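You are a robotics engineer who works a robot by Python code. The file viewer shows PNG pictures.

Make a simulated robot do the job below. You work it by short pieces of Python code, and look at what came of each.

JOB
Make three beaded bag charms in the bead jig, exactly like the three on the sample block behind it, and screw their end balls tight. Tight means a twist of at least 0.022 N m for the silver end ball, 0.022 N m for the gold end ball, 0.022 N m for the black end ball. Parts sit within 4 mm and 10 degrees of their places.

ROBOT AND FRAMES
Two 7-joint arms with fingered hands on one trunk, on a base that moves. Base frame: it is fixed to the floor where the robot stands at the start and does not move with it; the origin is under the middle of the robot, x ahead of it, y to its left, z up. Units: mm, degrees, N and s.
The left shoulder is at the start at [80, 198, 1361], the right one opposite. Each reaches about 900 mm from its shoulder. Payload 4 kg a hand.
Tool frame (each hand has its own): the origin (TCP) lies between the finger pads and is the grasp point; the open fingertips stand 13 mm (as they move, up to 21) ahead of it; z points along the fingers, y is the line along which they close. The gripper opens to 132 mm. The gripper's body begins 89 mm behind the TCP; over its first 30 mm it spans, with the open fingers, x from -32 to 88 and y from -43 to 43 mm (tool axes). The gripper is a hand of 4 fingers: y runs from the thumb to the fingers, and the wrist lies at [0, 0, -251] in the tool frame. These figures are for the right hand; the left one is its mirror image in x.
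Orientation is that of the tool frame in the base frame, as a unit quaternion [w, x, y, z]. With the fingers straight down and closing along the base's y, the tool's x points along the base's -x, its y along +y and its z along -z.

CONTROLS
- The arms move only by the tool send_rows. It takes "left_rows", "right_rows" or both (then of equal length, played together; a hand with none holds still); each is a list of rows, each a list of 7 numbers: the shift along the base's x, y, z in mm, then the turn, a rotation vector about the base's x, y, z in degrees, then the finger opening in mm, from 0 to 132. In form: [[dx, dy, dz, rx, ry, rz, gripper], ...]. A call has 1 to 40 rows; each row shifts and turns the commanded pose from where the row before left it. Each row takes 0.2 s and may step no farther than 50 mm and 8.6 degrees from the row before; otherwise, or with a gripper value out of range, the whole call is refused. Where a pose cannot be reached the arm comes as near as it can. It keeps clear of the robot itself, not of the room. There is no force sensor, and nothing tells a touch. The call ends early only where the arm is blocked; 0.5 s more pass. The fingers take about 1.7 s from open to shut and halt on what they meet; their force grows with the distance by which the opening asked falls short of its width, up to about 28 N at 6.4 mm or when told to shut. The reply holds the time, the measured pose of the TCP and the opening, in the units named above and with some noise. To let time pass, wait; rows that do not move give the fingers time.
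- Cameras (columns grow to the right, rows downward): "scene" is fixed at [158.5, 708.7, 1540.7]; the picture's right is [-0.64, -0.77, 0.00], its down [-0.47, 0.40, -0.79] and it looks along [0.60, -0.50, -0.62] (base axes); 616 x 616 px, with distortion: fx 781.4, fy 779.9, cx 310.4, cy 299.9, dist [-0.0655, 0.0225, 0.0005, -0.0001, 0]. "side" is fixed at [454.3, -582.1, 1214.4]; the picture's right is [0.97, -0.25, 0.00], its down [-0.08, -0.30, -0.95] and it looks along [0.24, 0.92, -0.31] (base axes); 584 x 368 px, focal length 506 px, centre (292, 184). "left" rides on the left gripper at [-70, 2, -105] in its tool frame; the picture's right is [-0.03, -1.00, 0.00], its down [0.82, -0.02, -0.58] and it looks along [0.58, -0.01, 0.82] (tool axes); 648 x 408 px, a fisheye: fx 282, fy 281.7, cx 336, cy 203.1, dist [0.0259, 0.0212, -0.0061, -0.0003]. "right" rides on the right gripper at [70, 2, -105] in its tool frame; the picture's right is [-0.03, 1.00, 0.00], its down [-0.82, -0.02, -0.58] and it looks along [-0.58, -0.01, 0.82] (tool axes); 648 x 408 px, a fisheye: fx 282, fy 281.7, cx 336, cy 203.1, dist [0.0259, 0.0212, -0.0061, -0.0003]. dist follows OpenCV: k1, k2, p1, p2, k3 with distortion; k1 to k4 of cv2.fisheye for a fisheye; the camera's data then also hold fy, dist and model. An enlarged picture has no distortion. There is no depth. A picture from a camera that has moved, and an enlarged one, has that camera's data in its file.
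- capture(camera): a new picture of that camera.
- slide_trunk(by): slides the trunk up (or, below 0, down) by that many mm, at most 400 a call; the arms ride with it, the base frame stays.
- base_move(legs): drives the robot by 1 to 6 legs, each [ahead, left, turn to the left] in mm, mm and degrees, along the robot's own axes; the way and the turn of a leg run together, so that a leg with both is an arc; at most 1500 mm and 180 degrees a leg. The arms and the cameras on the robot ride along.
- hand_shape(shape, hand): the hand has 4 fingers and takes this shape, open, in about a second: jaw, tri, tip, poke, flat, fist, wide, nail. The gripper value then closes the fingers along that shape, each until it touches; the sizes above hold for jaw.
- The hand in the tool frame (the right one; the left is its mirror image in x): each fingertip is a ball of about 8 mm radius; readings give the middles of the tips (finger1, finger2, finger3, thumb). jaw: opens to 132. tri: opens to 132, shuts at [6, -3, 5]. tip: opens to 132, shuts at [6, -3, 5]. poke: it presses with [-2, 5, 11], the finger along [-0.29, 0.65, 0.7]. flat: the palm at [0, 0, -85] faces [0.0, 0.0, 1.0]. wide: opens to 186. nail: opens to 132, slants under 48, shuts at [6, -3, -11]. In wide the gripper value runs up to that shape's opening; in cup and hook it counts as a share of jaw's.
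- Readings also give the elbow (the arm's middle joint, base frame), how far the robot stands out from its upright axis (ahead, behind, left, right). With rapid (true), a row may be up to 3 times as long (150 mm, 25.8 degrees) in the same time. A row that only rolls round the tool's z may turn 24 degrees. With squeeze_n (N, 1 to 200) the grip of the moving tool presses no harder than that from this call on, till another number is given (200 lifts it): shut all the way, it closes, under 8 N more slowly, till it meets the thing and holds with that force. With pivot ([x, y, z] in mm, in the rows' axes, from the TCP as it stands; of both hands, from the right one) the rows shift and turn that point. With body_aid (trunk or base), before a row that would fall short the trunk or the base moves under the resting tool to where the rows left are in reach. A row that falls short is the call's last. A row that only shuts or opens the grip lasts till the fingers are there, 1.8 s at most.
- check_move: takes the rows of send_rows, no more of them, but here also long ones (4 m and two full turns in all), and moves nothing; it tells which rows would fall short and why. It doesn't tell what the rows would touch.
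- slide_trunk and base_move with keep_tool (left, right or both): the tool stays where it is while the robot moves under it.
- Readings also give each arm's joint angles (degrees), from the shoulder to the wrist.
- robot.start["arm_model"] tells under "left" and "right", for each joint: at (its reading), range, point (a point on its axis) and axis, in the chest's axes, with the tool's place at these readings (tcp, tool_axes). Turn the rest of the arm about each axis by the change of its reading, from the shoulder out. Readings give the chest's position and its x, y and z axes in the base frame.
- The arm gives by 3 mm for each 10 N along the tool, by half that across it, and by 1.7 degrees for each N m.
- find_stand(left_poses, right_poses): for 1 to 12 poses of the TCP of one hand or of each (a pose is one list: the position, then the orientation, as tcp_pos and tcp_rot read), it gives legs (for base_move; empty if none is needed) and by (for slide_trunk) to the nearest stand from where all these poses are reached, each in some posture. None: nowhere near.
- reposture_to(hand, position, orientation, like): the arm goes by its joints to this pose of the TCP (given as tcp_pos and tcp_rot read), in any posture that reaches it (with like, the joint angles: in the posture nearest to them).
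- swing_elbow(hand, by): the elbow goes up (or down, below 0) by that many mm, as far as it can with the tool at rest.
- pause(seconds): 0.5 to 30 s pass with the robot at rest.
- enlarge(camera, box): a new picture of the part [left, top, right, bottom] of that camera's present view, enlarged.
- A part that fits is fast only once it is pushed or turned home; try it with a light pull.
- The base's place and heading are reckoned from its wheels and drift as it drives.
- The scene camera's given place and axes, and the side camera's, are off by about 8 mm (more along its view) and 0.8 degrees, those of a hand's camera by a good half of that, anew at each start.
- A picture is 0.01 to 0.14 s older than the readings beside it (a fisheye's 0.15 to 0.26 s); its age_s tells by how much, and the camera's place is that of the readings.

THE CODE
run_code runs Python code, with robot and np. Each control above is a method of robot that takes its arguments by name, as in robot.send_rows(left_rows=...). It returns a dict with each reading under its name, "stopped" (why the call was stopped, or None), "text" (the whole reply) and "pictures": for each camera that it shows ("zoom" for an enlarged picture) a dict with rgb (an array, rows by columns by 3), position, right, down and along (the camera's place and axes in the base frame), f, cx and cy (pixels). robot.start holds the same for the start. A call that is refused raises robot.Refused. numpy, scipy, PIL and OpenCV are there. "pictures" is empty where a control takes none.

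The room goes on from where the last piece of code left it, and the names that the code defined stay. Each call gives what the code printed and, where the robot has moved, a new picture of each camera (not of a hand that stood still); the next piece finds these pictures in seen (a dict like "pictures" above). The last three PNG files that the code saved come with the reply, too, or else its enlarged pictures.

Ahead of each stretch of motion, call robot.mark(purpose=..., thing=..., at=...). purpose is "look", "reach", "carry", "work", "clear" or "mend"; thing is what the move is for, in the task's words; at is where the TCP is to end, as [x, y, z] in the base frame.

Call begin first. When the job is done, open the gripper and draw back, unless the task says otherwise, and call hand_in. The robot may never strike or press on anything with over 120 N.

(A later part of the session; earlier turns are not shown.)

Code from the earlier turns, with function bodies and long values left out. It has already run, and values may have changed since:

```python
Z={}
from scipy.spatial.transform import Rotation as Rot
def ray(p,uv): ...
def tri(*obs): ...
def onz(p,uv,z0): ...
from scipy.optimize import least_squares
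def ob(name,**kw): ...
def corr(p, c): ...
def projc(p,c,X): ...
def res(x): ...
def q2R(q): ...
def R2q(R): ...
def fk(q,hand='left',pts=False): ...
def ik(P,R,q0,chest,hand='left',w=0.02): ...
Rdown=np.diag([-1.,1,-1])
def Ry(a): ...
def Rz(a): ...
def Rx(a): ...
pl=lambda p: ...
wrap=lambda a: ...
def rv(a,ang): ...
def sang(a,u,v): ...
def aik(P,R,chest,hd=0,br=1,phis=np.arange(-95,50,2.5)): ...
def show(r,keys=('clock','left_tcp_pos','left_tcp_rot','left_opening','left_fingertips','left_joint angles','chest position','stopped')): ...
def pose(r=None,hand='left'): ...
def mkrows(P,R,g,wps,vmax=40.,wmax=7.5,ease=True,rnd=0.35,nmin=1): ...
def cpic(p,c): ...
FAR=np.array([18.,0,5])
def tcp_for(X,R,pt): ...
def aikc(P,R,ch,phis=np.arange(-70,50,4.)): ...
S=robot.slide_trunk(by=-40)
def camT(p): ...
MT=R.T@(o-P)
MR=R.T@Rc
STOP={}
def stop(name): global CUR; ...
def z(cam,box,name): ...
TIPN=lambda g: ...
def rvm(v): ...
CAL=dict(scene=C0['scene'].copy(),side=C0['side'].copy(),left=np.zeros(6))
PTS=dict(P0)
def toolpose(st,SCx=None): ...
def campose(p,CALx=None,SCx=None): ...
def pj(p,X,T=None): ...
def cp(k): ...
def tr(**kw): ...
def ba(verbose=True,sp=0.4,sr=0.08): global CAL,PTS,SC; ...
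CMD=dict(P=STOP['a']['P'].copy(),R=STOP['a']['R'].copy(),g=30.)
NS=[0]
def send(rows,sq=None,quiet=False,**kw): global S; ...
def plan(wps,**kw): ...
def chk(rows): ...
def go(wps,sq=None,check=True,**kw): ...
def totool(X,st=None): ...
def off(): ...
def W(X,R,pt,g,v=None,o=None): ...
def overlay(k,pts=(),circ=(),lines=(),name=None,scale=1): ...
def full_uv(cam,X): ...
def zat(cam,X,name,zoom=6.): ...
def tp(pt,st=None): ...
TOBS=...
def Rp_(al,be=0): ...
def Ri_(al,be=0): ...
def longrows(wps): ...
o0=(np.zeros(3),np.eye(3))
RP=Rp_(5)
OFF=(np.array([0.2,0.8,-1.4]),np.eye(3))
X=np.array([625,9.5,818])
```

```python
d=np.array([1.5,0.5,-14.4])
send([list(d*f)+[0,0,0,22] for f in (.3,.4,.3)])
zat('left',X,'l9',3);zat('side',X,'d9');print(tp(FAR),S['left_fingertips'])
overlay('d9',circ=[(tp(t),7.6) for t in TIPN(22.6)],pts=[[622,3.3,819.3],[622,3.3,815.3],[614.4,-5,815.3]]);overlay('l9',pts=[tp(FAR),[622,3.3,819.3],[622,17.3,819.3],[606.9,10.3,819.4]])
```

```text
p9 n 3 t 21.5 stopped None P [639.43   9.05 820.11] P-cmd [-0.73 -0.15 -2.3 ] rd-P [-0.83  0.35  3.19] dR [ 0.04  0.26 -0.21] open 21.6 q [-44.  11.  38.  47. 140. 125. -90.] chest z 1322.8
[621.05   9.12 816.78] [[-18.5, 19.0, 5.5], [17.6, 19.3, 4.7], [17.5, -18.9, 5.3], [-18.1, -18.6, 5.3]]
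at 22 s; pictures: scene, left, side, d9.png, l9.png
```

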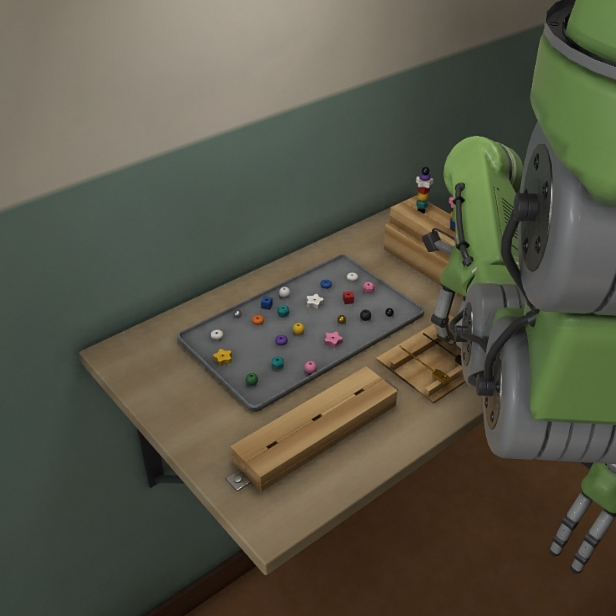

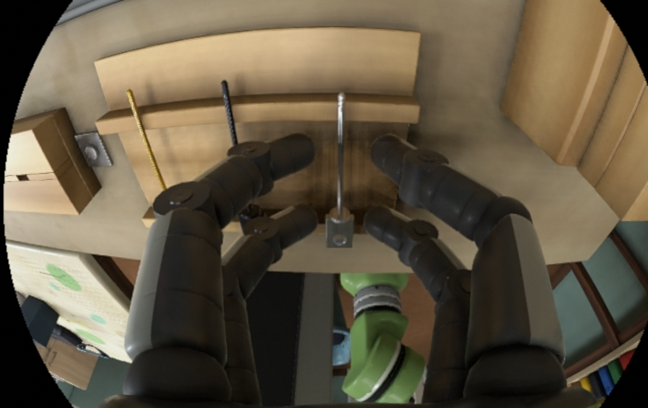

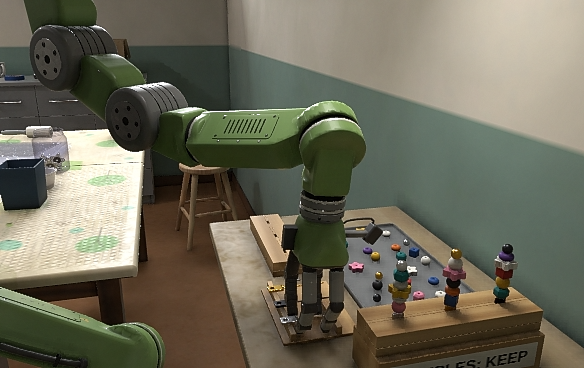

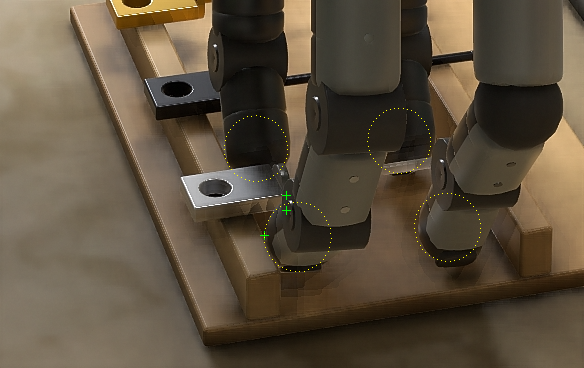

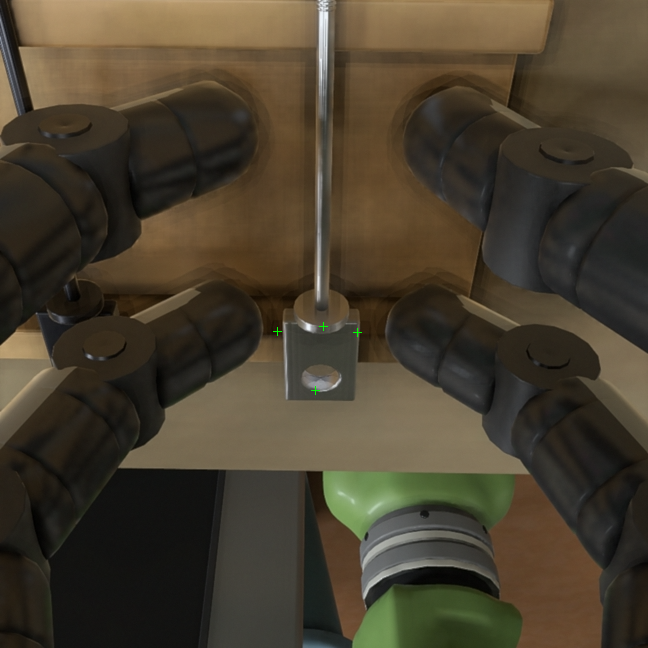

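```python
send([[0,0,0,0,0,0,0]],sq=7)
zat('left',X,'l10',3);zat('side',X,'d10');print(tp(FAR),S['left_fingertips'])
```

```text
p10 n 1 t 23.2 stopped None P [639.22   9.18 820.62] P-cmd [-0.95 -0.02 -1.79] rd-P [ 0.48 -0.38  2.28] dR [-0.02  0.27 -0.23] open 4.2 q [-44.  11.  39.  47. 140. 125. -90.] chest z 1321.0
[620.84   9.25 817.3 ] [[-17.2, 2.3, 3.4], [17.9, 12.0, 4.5], [17.5, -13.1, 5.2], [-18.3, -3.8, 3.2]]
at 23 s; pictures: scene, left, side, l10.png, d10.png
```

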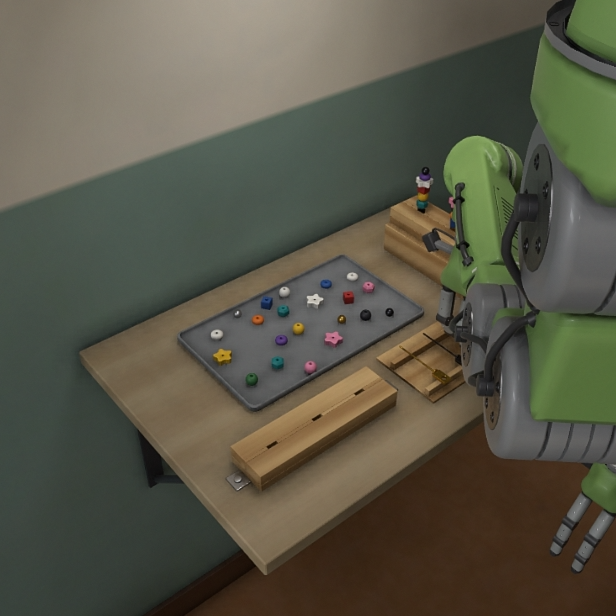

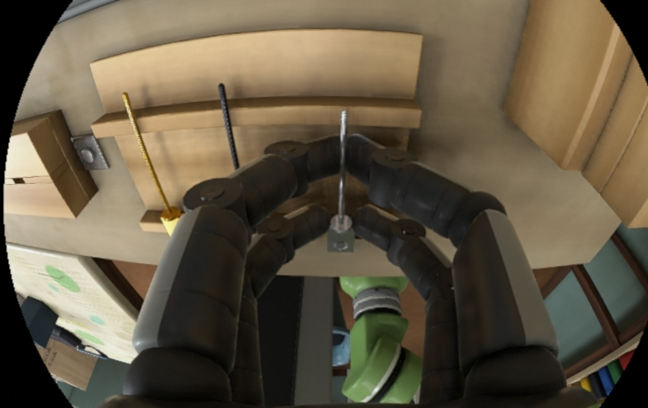

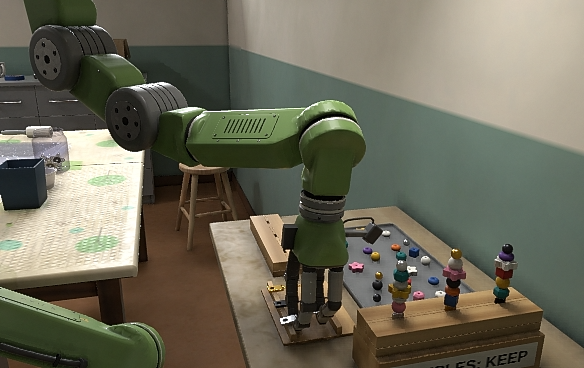

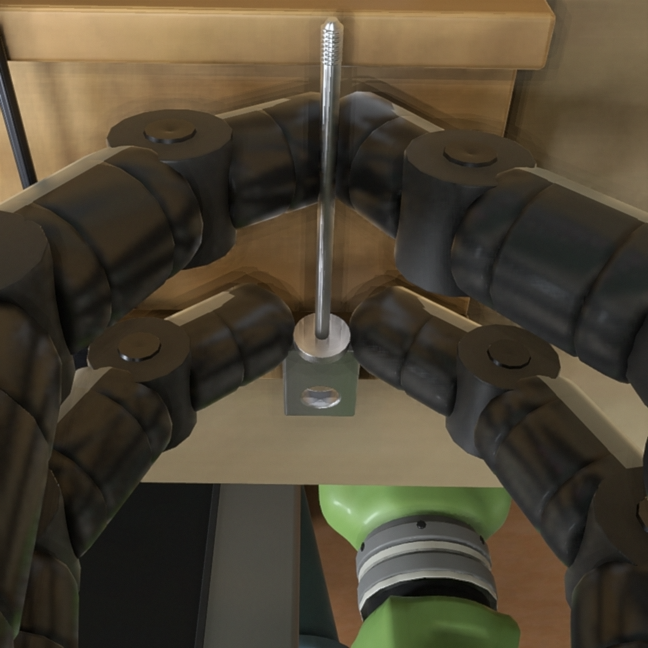

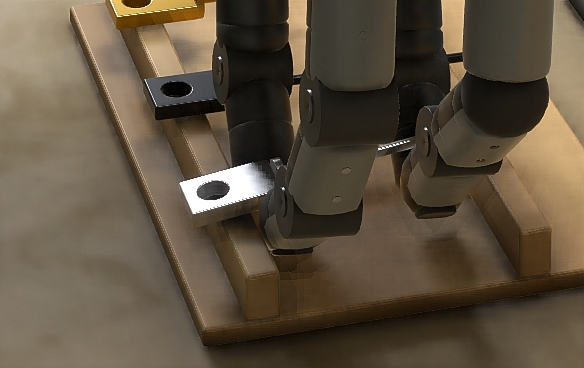

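```python
robot.mark(purpose='carry',thing='silver pin',at=list(tcp_for([654.7,348.4,837],Ri_(12),FAR)))
send([[0,0,d,0,0,0,0] for d in (3,7,9,6)])
X=tp(FAR)+[15,0,0]
zat('left',X,'l11',3);zat('side',X,'d11');print(tp(FAR),S['left_fingertips'])
```

```text
p11 n 4 t 24.5 stopped None P [640.69   9.64 845.8 ] P-cmd [ 0.52  0.44 -1.62] rd-P [-0.59 -1.14  0.9 ] dR [-0.06  0.17 -0.18] open 3.0 q [-44.  10.  43.  48. 137. 130. -93.] chest z 1321.0
[622.31   9.69 842.44] [[-17.8, 3.6, 3.2], [18.1, 11.6, 6.0], [17.5, -13.1, 5.2], [-18.0, -6.2, 3.5]]
at 25 s; pictures: scene, left, side, l11.png, d11.png
```

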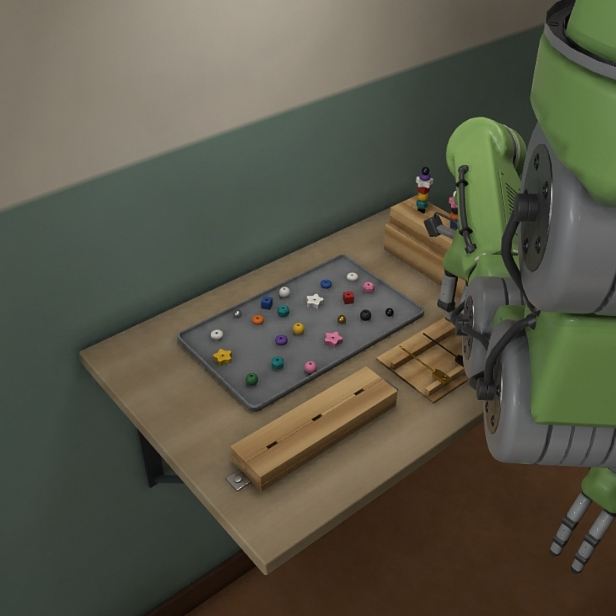

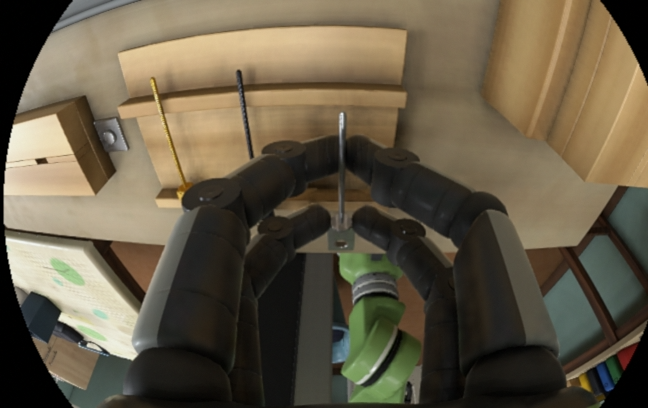

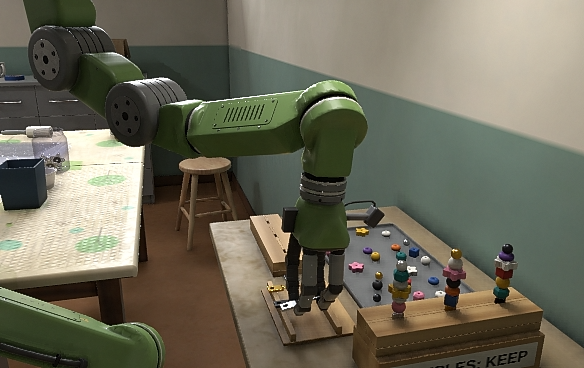

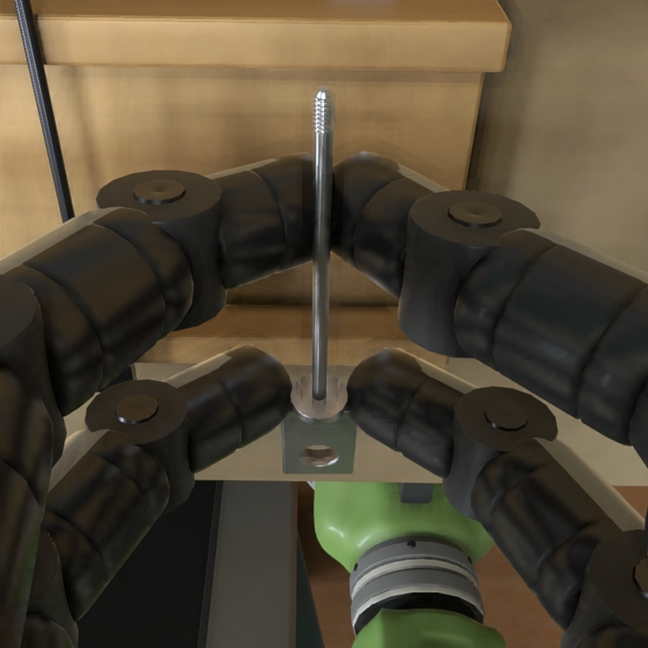

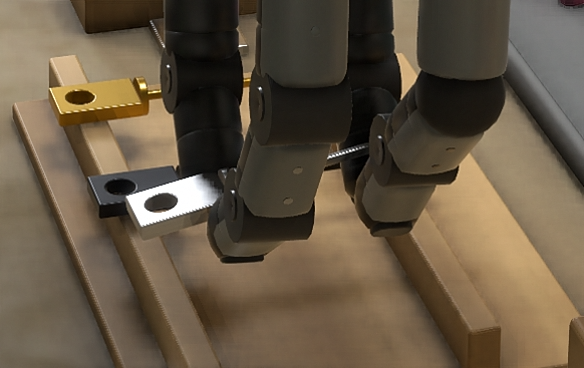

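```python
PINL=dict(silver=83.3,black=88.3,gold=89.8)
def pinpts(c): return dict(rp=(0,7,2),rm=(0,-7,2),rpb=(0,7,-2),rmb=(0,-7,-2),hole=(6.9,0,2),holeb=(6.9,0,-2),tip=(PINL[c],0,0),sh0=(24.2,0,0),fp=(22,7,2),fm=(22,-7,2),fpb=(22,7,-2),fmb=(22,-7,-2))
def fitpin(c,obs,X0,R0_,handfree=True,verbose=True):
    M=pinpts(c);st=[Z[o[0]]['stop'] for o in obs if Z[o[0]]['cam']=='left']
    def res(x):
        R=rvm(x[3:6])@R0_;r=[]
        for k,n,uv in obs:
            T=campose(Z[k])
            if Z[k]['cam']=='left':T=(T[0]+x[6:9],T[1])
            if n=='axis':
                a,b=pj(Z[k],x[:3]+R@[25,0,0],T),pj(Z[k],x[:3]+R@[80,0,0],T);d=(b-a)/np.linalg.norm(b-a);e=np.array(uv)-a;r.append(d[0]*e[1]-d[1]*e[0])
            else: r+=list(pj(Z[k],x[:3]+R@M[n],T)-uv)
        return np.r_[r,x[6:9]/.7]
    s=least_squares(res,np.r_[X0,np.zeros(6)],loss='soft_l1')
    R=rvm(s.x[3:6])@R0_
    if verbose:print('pin end',s.x[:3],'axis',R[:,0].round(3)*100,'width dir',R[:,1].round(3)*100,'hand corr',s.x[6:9],'res',s.fun.round(1))
    return s.x[:3],R,s.x[6:9]
Xp,Rpin,hc=fitpin('silver',[('l11','rp',(283,473)),('l11','rm',(354,474)),('l11','hole',(318,455)),('l11','tip',(324,90)),('l11','sh0',(319,399)),('d11','rp',(125,196)),('d11','rm',(139,227)),('d11','rmb',(142,241)),('d11','hole',(160,202)),('d11','axis',(350,153))],[600,10,838],Ry(-10))
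P,R=toolpose(CUR);pin_t=R.T@(Xp-P-hc);pin_R=R.T@Rpin
print('in tool',pin_t,pin_R)
JY=np.degrees(np.arctan2(PTS['slot1'][0]-PTS['slot3'][0],PTS['slot3'][1]-PTS['slot1'][1]));print(wrap(JY+180))
Rup=Ry(-90);Rh=Rup@pin_R.T;print('hand z at insertion',Rh[:,2])
```

```text
pin end [599.95   8.66 839.23] axis [98.5  2.2 16.8] width dir [ -1.8 100.   -2.3] hand corr [ 0.65 -0.23 -0.22] res [-0.3  0.1 -0.4  0.6  0.4  0.3  0.   0.   0.4 -6.  -1.5 -0.2  0.2 -0.3  0.2  0.9  0.4  0.2  0.6  0.9 -0.3 -0.3]
in tool [40.64 -0.88 10.05] [[-0.97  0.02  0.26]
 [ 0.02  1.    0.02]
 [-0.26  0.02 -0.97]]
0.01878764428997215
hand z at insertion [ 0.97  0.02 -0.26]
at 25 s; pictures: none, as the robot has not moved
```

```python
def sl(R1,R2,f): return rvm(np.degrees(Rot.from_matrix(R2@R1.T).as_rotvec())*f)@R1
SLOT=dict(silver=PTS['slot1'].copy(),gold=PTS['slot2'].copy(),black=PTS['slot3'].copy())
T_=SLOT['silver'];Rc=CMD['R']
wps=[W([606,50,868],sl(Rc,Rh,.22),pin_t,0,o=OFF),W([635,180,872],sl(Rc,Rh,.85),pin_t,0,o=OFF),W(T_+[0,-70,30],Rh,pin_t,0,o=OFF),W(T_+[0,-8,18],Rh,pin_t,0,o=OFF),W(T_+[0,0,7],Rh,pin_t,0,10,o=OFF)]
go(wps,vmax=28,wmax=6.5)
X=T_+[0,0,12]
zat('side',X,'d12');zat('scene',X,'s12');zat('left',X,'l12',3);print(tp(pin_t),S['left_fingertips'])
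```

```text
p12 n 20 t 29.6 stopped None P [654.85 347.29 876.42] P-cmd [-0.35 -0.14  0.17] rd-P [ 0.25  0.31 -1.42] dR [ 0.14 -0.24  0.26] open 0.0 q [ -5. -48.  17. 107.  95.   7.  -8.] chest z 1322.0
[654.3  347.53 834.54] [[-18.3, 4.1, 4.8], [17.8, 5.3, 5.2], [17.9, -5.7, 4.8], [-17.7, -5.2, 5.0]]
at 30 s; pictures: scene, left, side, d12.png, s12.png, l12.png
```

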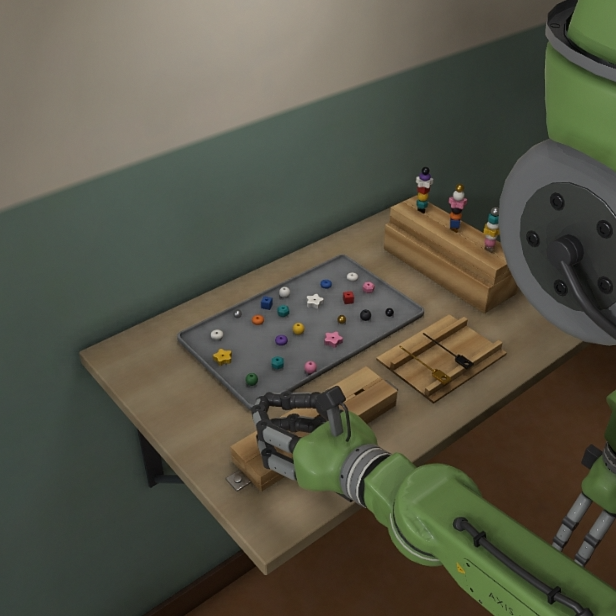

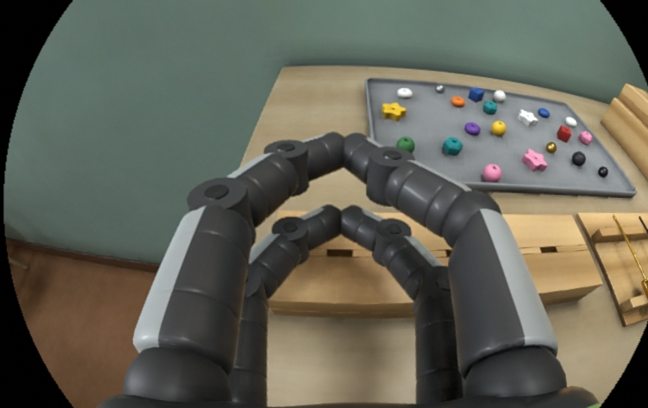

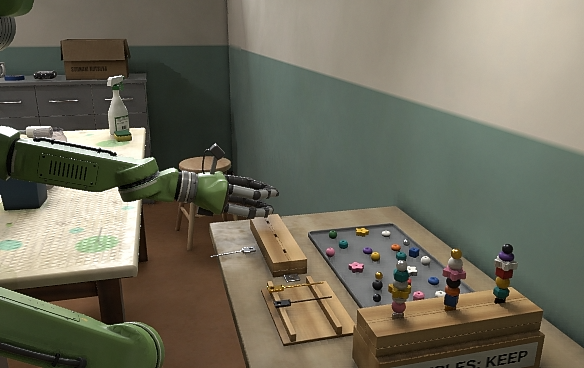

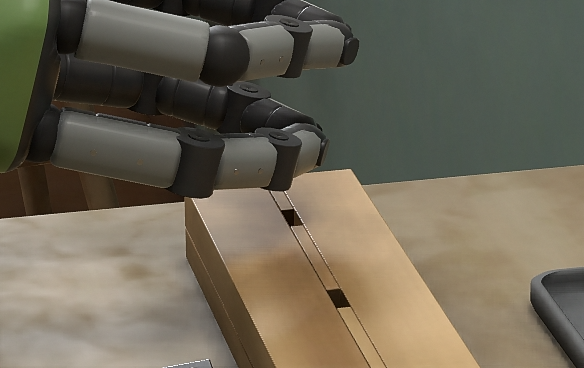

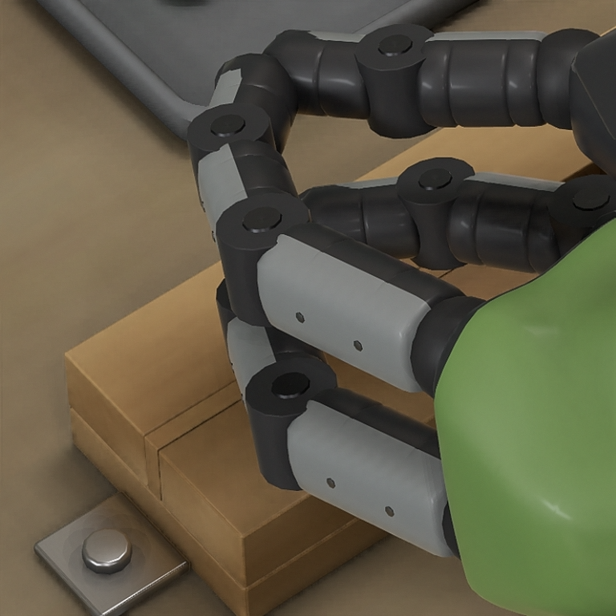

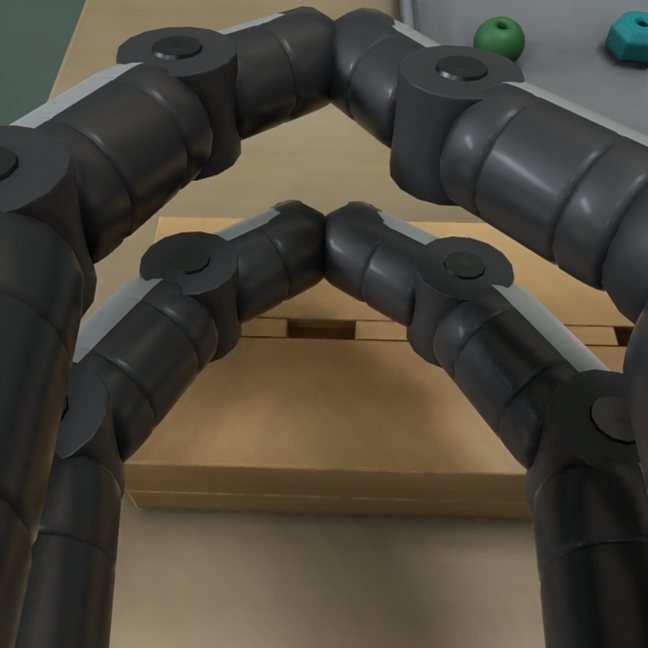

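```python
z('side',[190,220,287,281],'d12b')
z('scene',[290,420,430,560],'s12b')
print(onz(cp('d12b'),(360,175),803))
```

```text
[605.11 280.95 803.  ]
at 30 s; pictures: d12b.png, s12b.png
```

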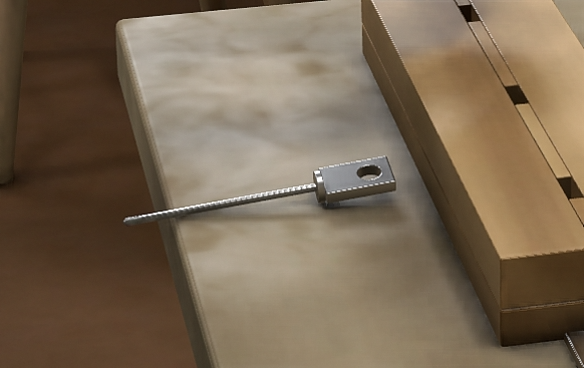

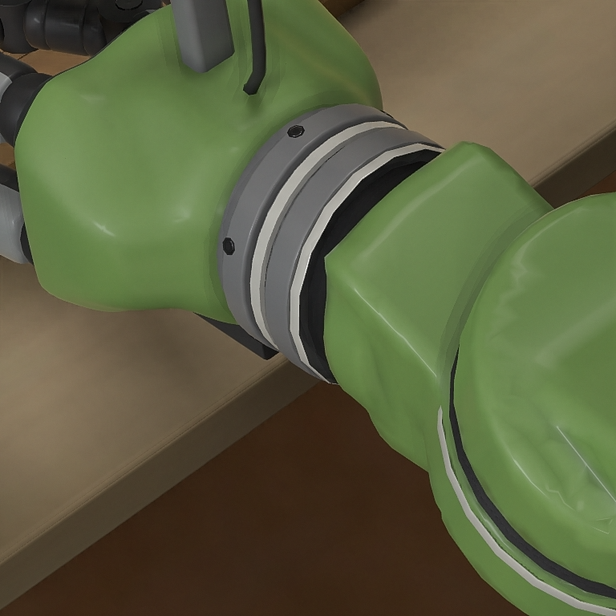

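```python
c=cp('d12b')
for nm,uv,zz in[('hole',(369,172),804.2),('tip',(124,221),805),('tip',(124,221),801),('tip',(124,221),811),('rp',(386,156),803.4),('rm',(396,182),803.4),('fp',(317,168),805.8),('fm',(327,194),805.8)]:print(nm,onz(c,uv,zz))
Xp,Rpin,hc=fitpin('silver',[('d12b','rm',(386,156)),('d12b','rp',(396,182)),('d12b','rpb',(396,191)),('d12b','fm',(317,168)),('d12b','fp',(327,194)),('d12b','hole',(369,172)),('d12b','tip',(124,221)),('d12b','sh0',(314,187))],[612,280,802],Rz(180))
robot.mark(purpose='mend',thing='silver pin (fallen on the table)',at=[578,280,815])
S=robot.hand_shape(shape='nail',hand='left');CMD['g']=132.;show(S)
def Rt(yaw,pitch=0): return Rz(yaw)@Ry(-pitch)@Rdown
wps=[((640,300,905),Rt(22,52),90),((610,275,905),Rt(75,20),50),((585,278,880),Rt(140,2),28),((578,280,848),Rt(180,0),26)]
rows=plan(wps,vmax=35,wmax=8);print(len(rows),chk(rows))
```

```text
hole [607.79 279.88 804.2 ]
tip [530.08 262.24 805.  ]
tip [530.78 270.54 801.  ]
tip [529.04 249.79 811.  ]
rp [615.41 291.94 803.4 ]
rm [614.88 272.36 803.4 ]
fp [592.04 283.34 805.8 ]
fm [591.94 264.12 805.8 ]
pin end [614.26 277.26 804.07] axis [-99.8  -3.2  -6. ] width dir [  4.3 -98.2 -18.6] hand corr [0. 0. 0.] res [-0.3 -0.3 -0.  -0.6  0.4  0.9 -0.3 -0.2 -0.8 -0.2  0.1  0.3  0.1 -0.   0.7  0.2  0.   0.   0. ]
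{'clock': 30.5, 'left_tcp_pos': [654.9, 347.6, 875.0], 'left_tcp_rot': [0.61, -0.001, 0.792, 0.017], 'left_opening': 124.9, 'left_fingertips': [[-18.0, 67.9, 7.8], [17.9, 70.5, 7.7], [17.7, -70.7, 6.6], [-18.1, -71.7, 6.1]], 'left_joint angles': [-5.2, -48.5, 17.0, 107.4, 94.9, 7.0, -8.4], 'chest position': [229.4, 150.3, 1322.0], 'stopped': None}
27 True
at 31 s; pictures: scene, left, side
```

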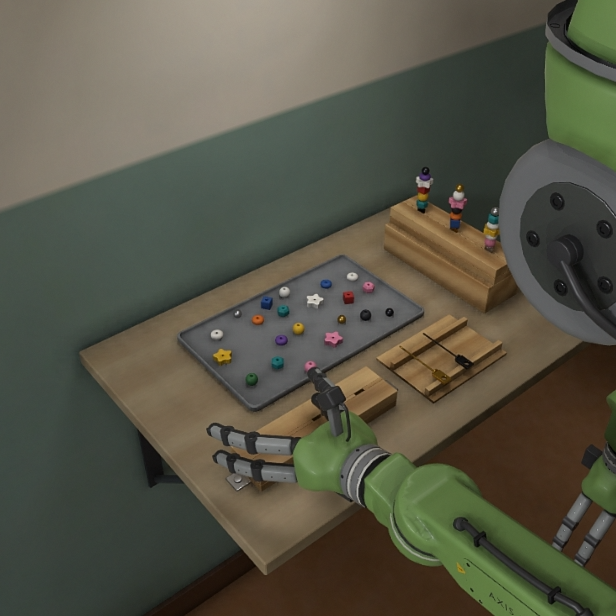

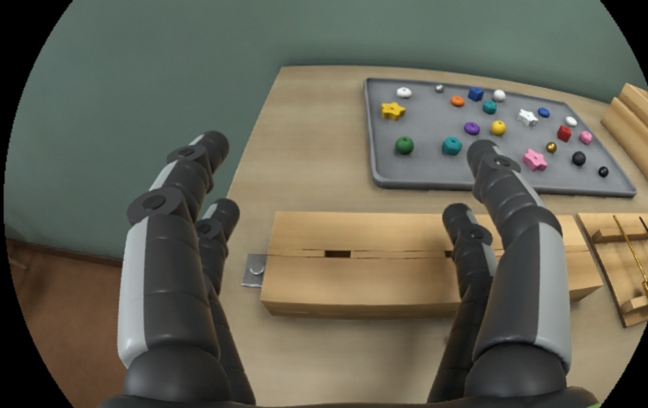

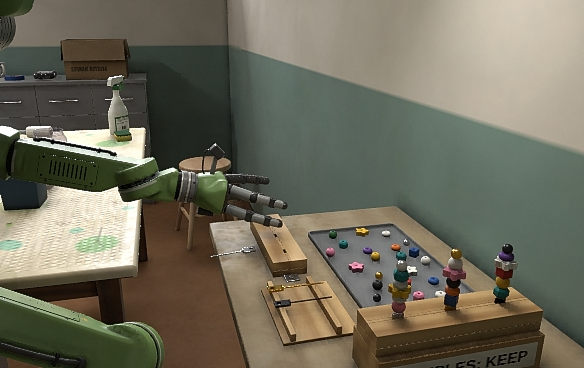

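```python
stop('b');zat('left',SLOT['silver']+[0,-10,0],'lb_slot',3);z('left',[370,70,630,190],'lb_tray')
send(rows,sq=200);print(S['left_fingertips'])
X=np.array([590,277,806])
zat('left',X,'l13',3)
```

```text
p13 n 27 t 36.4 stopped None P [574.45 279.66 846.85] P-cmd [-3.55 -0.34 -1.15] rd-P [3.15 2.04 0.75] dR [0.02 0.3  0.19] open 27.1 q [-15. -33.  45.  99. 122. 145.  46.] chest z 1319.7
[[-17.8, 22.1, -9.9], [17.6, 22.1, -10.7], [17.2, -21.3, -10.5], [-17.9, -20.8, -11.3]]
at 36 s; pictures: scene, left, side, lb_slot.png, lb_tray.png, l13.png
```

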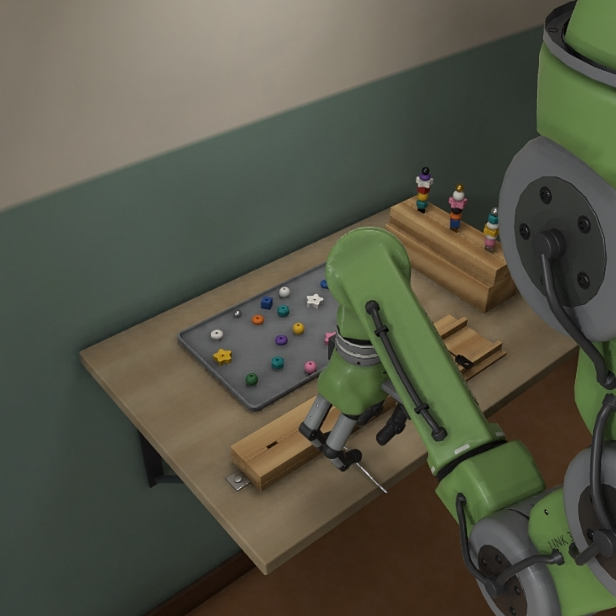

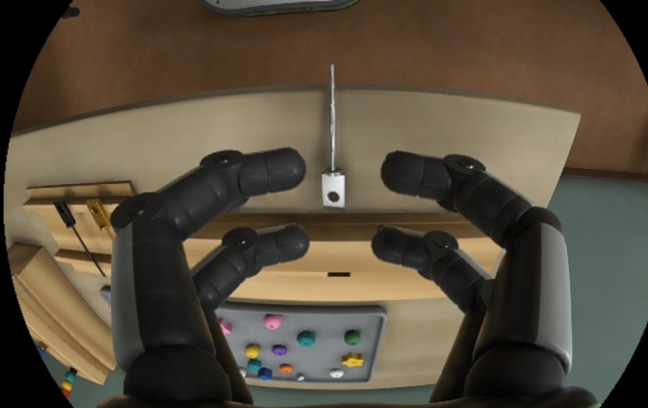

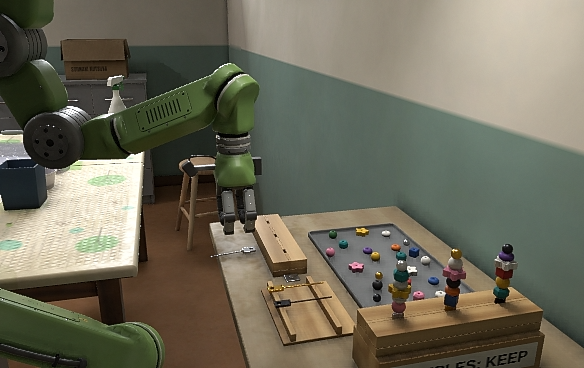

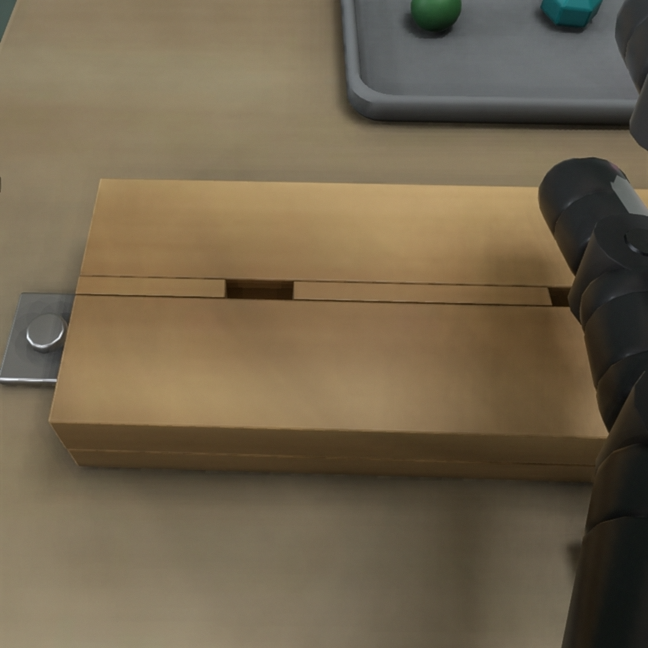

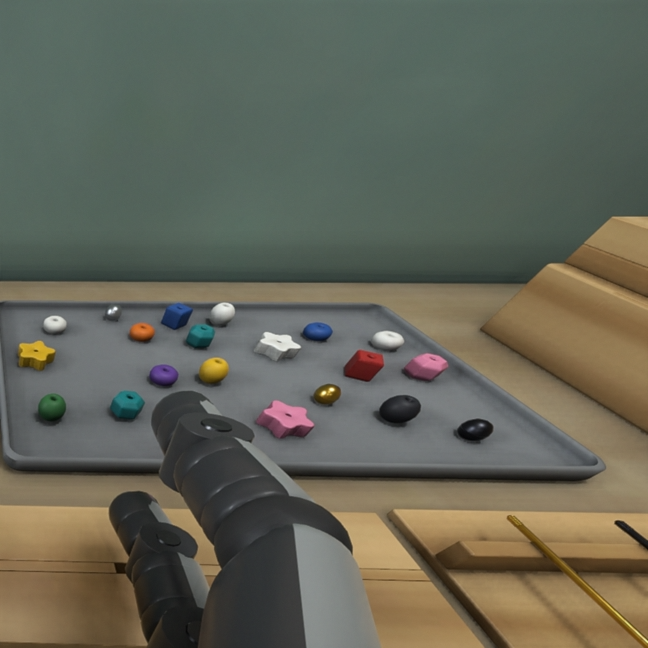

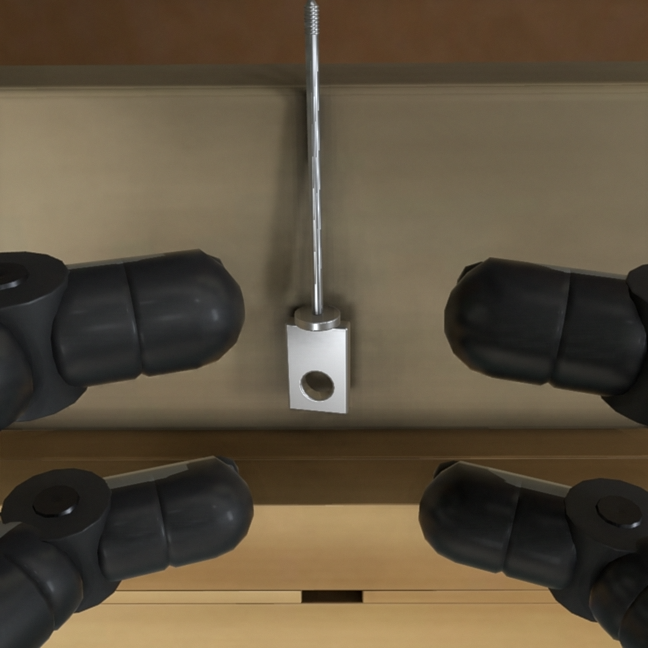

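```python
zat('side',X+[-10,0,15],'d13');zat('scene',X+[-10,0,10],'s13');zat('left',tp([18,0,-5]),'l13b',5);
```

```text
at 36 s; pictures: d13.png, s13.png, l13b.png
```

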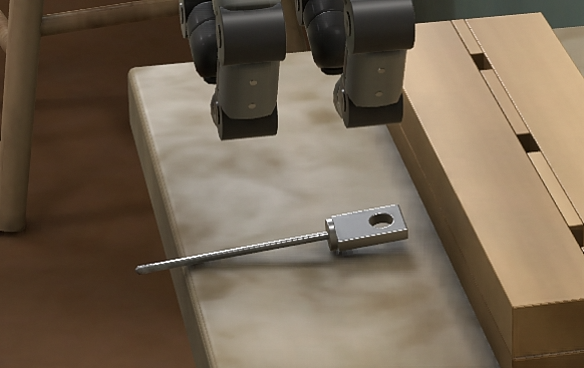

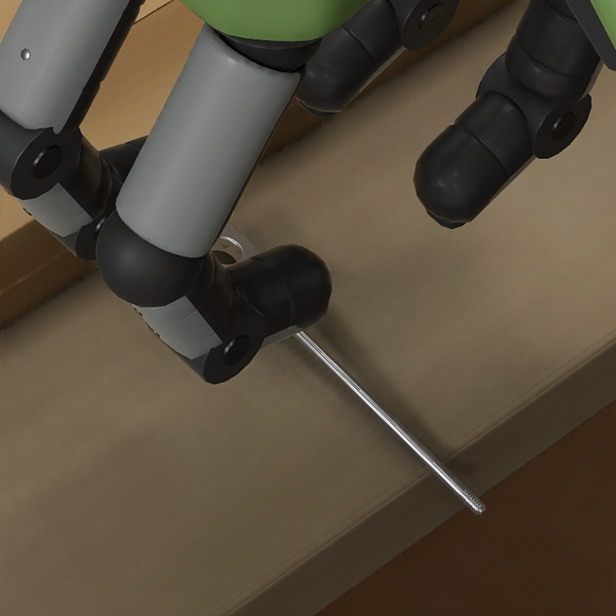

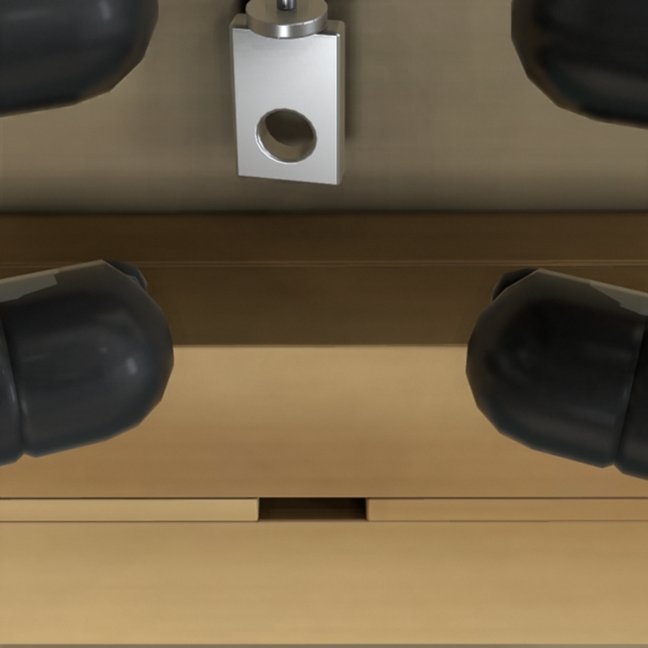

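```python
MT_old=MT.copy();MT=np.array([-69.5,1.8,-104.7])
for k,st in STOP.items():
    o,Rc=camT(st['full']);st['P']=o-st['R']@MT
CAL['left'][:3]+=MR.T@(MT_old-MT)*0
ob('slot1',lb_slot=(259.5,289.5));ob('jigc1',lb_slot=(49,422));ob('jigc2',lb_slot=(100,179));ob('green',lb_slot=(436,9),lb_tray=(51,407))
ob('s1_pp',lb_slot=(226,279));ob('slot2',l13=(332,596.5),l13b=(313,509.5),d13=(527,142));ob('slot1',d13=(481,61));ob('jigc4',d13=(512,309))
for n,uv in dict(silver=(113,312),wball=(222,314),yball=(213,370),gold=(327,394),kball=(400,409),black=(475,429),pstar=(286,414),ystar=(35,347),teal2=(127,395),bcube=(178,306),teal1=(201,327),phex=(430,357),gtip=(510,517),ktip=(617,522)).items(): ob(n,lb_tray=uv)
ob('f_tip',l13=(312,0),d13=(136,270),s13=(484,513));ob('f_hole',l13=(317,385),l13b=(286,135),d13=(381,220))
ob('f_rm',l13=(290,408),l13b=(238,176),d13=(408,231));ob('f_rp',l13=(346,414),l13b=(338,184),d13=(398,205))
STOP['p13']['tips']=np.array([[-18,21.3,-10.7],[18,21.3,-10.7],[18,-21.3,-10.7],[-18,-21.3,-10.7]])
TOBS+=[('p13',0,'s13',452,180),('p13',3,'s13',291,284)]
ba(sp=.7,sr=.15)
for n in ['slot1','slot2','slot3','jigc4b','ktip','khole','gtip','ghole','frail_a','f_tip','f_hole','f_rm','f_rp','pball','silver']:print(n,PTS[n])
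for st in ['p8','p9','p12','p13']:print(st,toolpose(st)[0])
print('cmd',CMD['P'])
for nm,uv in[('a',(226,279)),('b',(295,281)),('c',(293,300)),('d',(225,298))]:print(nm,onz(cp('lb_slot'),uv,PTS['slot1'][2]))
overlay('l13',circ=[(tp(t),7.8) for t in STOP['p13']['tips']]);overlay('d13',circ=[(tp(t),7.8) for t in STOP['p13']['tips']])
```

```text
{'scene': array([ 7.99,  2.64, -8.49, -0.43, -0.29, -0.6 ]), 'side': array([ 3.57,  1.2 ,  3.22,  0.06,  0.3 , -0.17]), 'left': array([-1.99, -0.3 ,  4.55,  0.14, -0.43,  0.06])}
{'a': array([-0.05,  0.15, -0.35,  0.02, -0.13,  0.08]), 'b': array([ 0.18, -0.16, -0.11, -0.03,  0.09, -0.01]), 'p1': array([0.24, 0.98, 0.36, 0.04, 0.04, 0.18]), 'p13': array([-0.08, -0.56, -0.12,  0.06,  0.01, -0.69]), 'p2': array([ 0.27,  0.42,  0.8 ,  0.02,  0.21, -0.12]), 'p5': array([-0.72, -0.65, -0.33, -0.06, -0.32, -0.  ])}
rms 0.7343581588058874 [(('khole', 'd_rack6'), array([2.4, 0.2])), (('slot2', 'la_jigL'), array([-2.9, -0.3])), (('ktip', 's5'), array([3.5, 0.4])), (('a', 1, 'sa_tips'), array([ 0.2, -2.9])), (('a', 1, 'da_tips'), array([4.2, 0.3])), (('p2', 1, 'd2'), array([ 2.3, -0.7]))]
slot1 [651.9  348.77 826.92]
slot2 [652.03 279.74 826.86]
slot3 [652.31 208.97 826.91]
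jigc4b [622.57 168.51 800.28]
ktip [687.09  54.26 818.44]
khole [605.62  53.9  820.56]
gtip [688.42  99.29 818.48]
ghole [605.39  98.84 820.55]
frail_a [668.65 -20.63 816.78]
f_tip [527.81 274.43 799.36]
f_hole [604.16 275.65 807.18]
f_rm [611.67 269.37 805.61]
f_rp [610.85 282.42 808.53]
pball [740.19 216.88 811.07]
silver [898.09 226.71 808.96]
p8 [636.55   9.22 836.41]
p9 [637.29   8.45 820.81]
p12 [653.82 346.72 874.4 ]
p13 [576.56 279.71 847.22]
cmd [578. 280. 848.]
a [654.29 355.93 826.92]
b [654.22 340.82 826.92]
c [649.56 341.26 826.92]
d [649.62 355.87 826.92]
at 36 s; pictures: l13.png, d13.png
```

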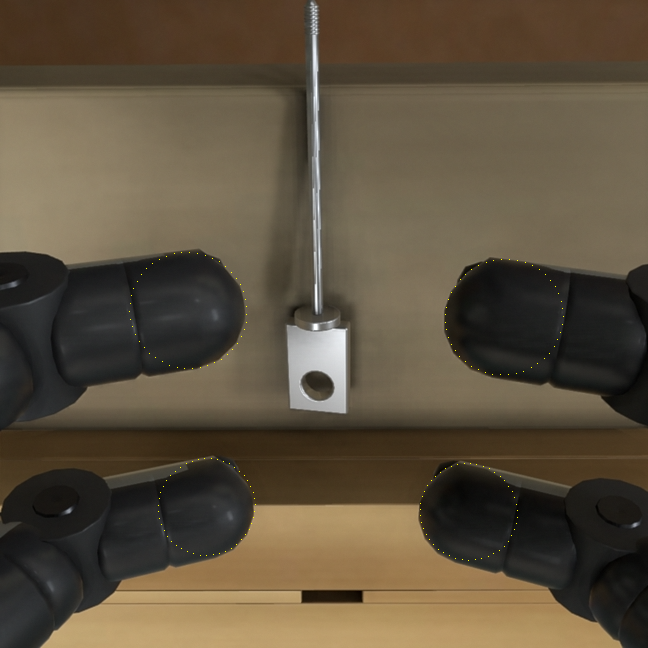

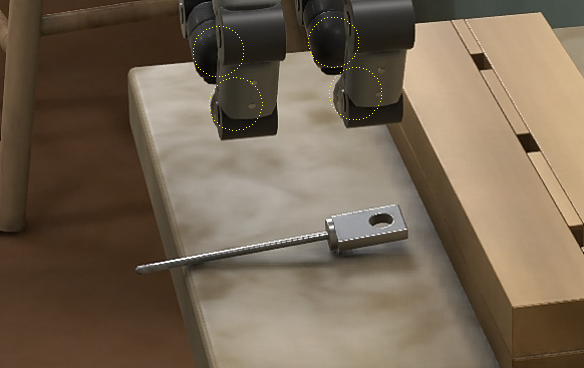

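```python
print('edge',onz(cp('l13'),(312,88),800),onz(cp('l13'),(312,429),800))
def send(rows,sq=None,quiet=False,**kw):
    global S
    if sq is not None: kw['squeeze_n']=sq
    S=robot.send_rows(left_rows=rows,**kw)
    pv=None if kw.get('pivot') is None else CMD['R'].T@np.array(kw['pivot'])
    for r_ in rows:
        Rn=rvm(r_[3:6])@CMD['R'];CMD['P']=CMD['P']+r_[:3]
        if pv is not None: CMD['P']=CMD['P']+CMD['R']@pv-Rn@pv
        CMD['R']=Rn;CMD['g']=r_[6]
    NS[0]+=1;st=stop('p%d'%NS[0]);st['cmd']=(CMD['P'].copy(),CMD['R'].copy());st['rd']=pose();st['Pc']=st['P'].copy()
    st['P']=(st['P']+st['rd'][0])/2
    if not quiet:
        print(CUR,'n',len(rows),'t',S['clock'],S['stopped'],'P',st['P'],'cam-cmd',st['Pc']-CMD['P'],'rd-cmd',st['rd'][0]-CMD['P'],'dR',np.degrees(Rot.from_matrix(st['R']@CMD['R'].T).as_rotvec()),'open',S['left_opening'],'q',np.round(S['left_joint angles']),'tips y',[t[1] for t in S['left_fingertips']],'z',[t[2] for t in S['left_fingertips']])
        if 'short' in S['text']: print(S['text'][:400])
    return S
robot.mark(purpose='mend',thing='silver pin (fallen on the table)',at=[561.5,275.1,797.4])
Rg=Rt(181.2);o_=off()
go([W([561.5,275.1,812],Rg,np.zeros(3),15,o=o_),W([561.5,275.1,797.6],Rg,np.zeros(3),15,6,o=o_)],vmax=18)
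X=np.array([570,275,803])
zat('left',X,'l14',3);zat('side',X,'d14');zat('scene',X,'s14');
```

```text
edge [542.31 274.2  800.  ] [621.89 274.49 800.  ]
p14 n 7 t 38.3 None P [561.74 276.13 798.69] cam-cmd [-2.66 -0.33 -0.2 ] rd-cmd [0.26 1.81 0.82] dR [-0.18  0.06 -0.19] open 14.2 q [-16. -30.  33. 102. 132. 131.  60.] tips y [15.5, 14.7, -15.6, -14.8] z [-11.2, -11.6, -12.0, -9.7]
at 38 s; pictures: scene, left, side, l14.png, d14.png, s14.png
```

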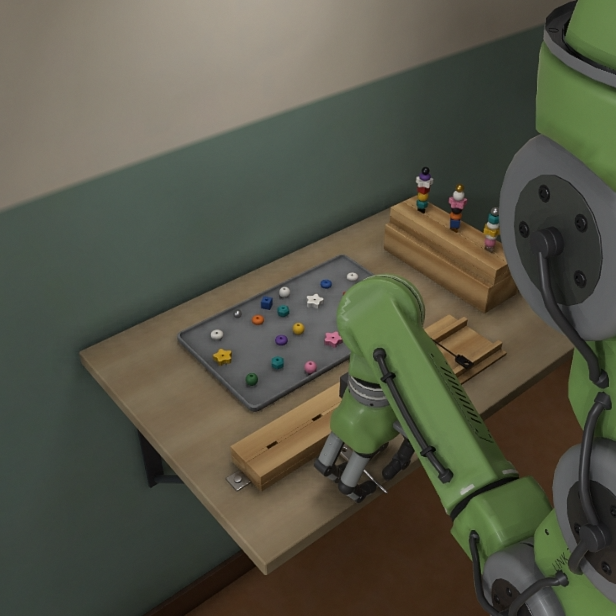

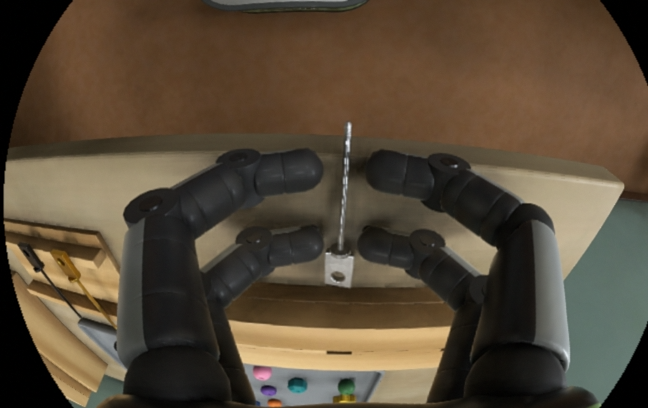

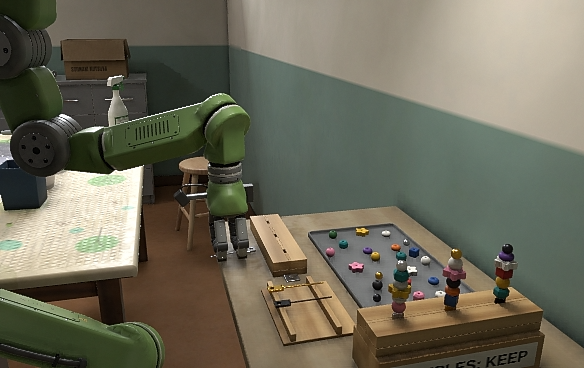

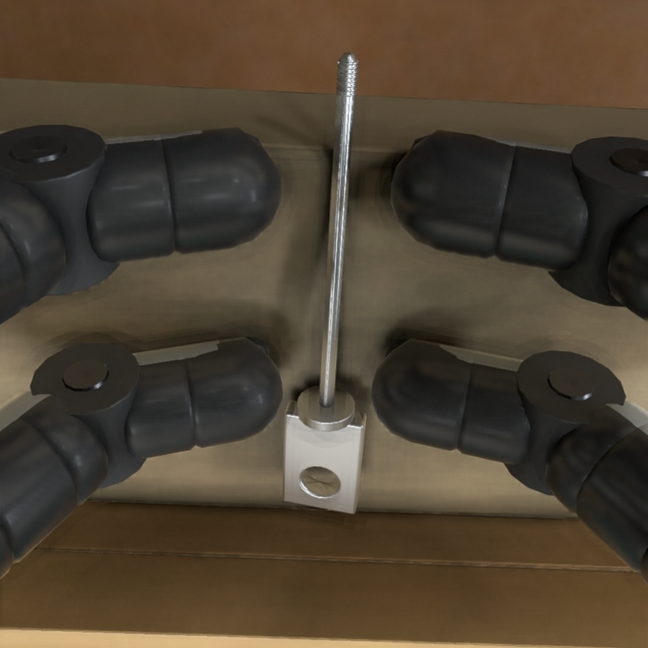

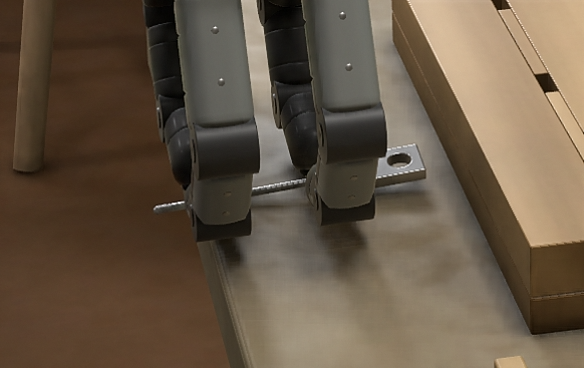

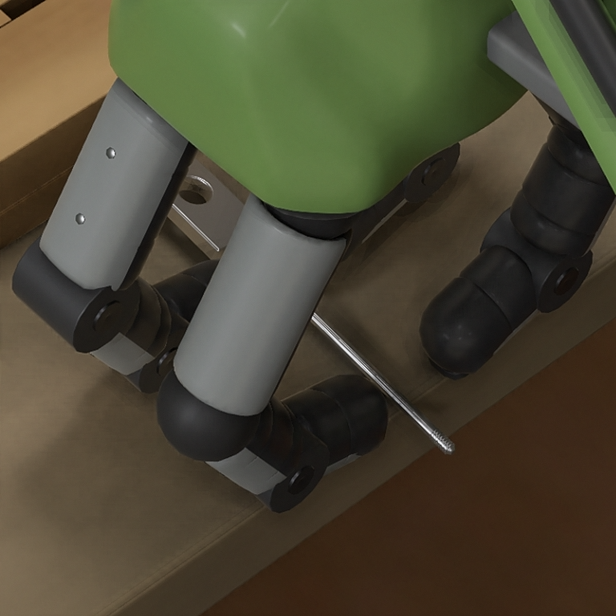

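```python
send([[0,0.3,-1.6,0,0,0,15],[0,0,0,0,0,0,15],[0,0,0,0,0,0,0]],sq=5)
zat('left',X,'l15',3);zat('side',X,'d15');
```

```text
p15 n 3 t 39.5 None P [562.53 275.49 796.59] cam-cmd [-1.38 -0.71 -0.41] rd-cmd [0.56 0.31 0.02] dR [-0.1  -0.08 -0.3 ] open 3.2 q [-16. -30.  32. 102. 133. 131.  60.] tips y [8.1, 7.6, -8.3, -9.1] z [-10.4, -11.6, -10.9, -10.4]
at 40 s; pictures: scene, left, side, l15.png, d15.png
```

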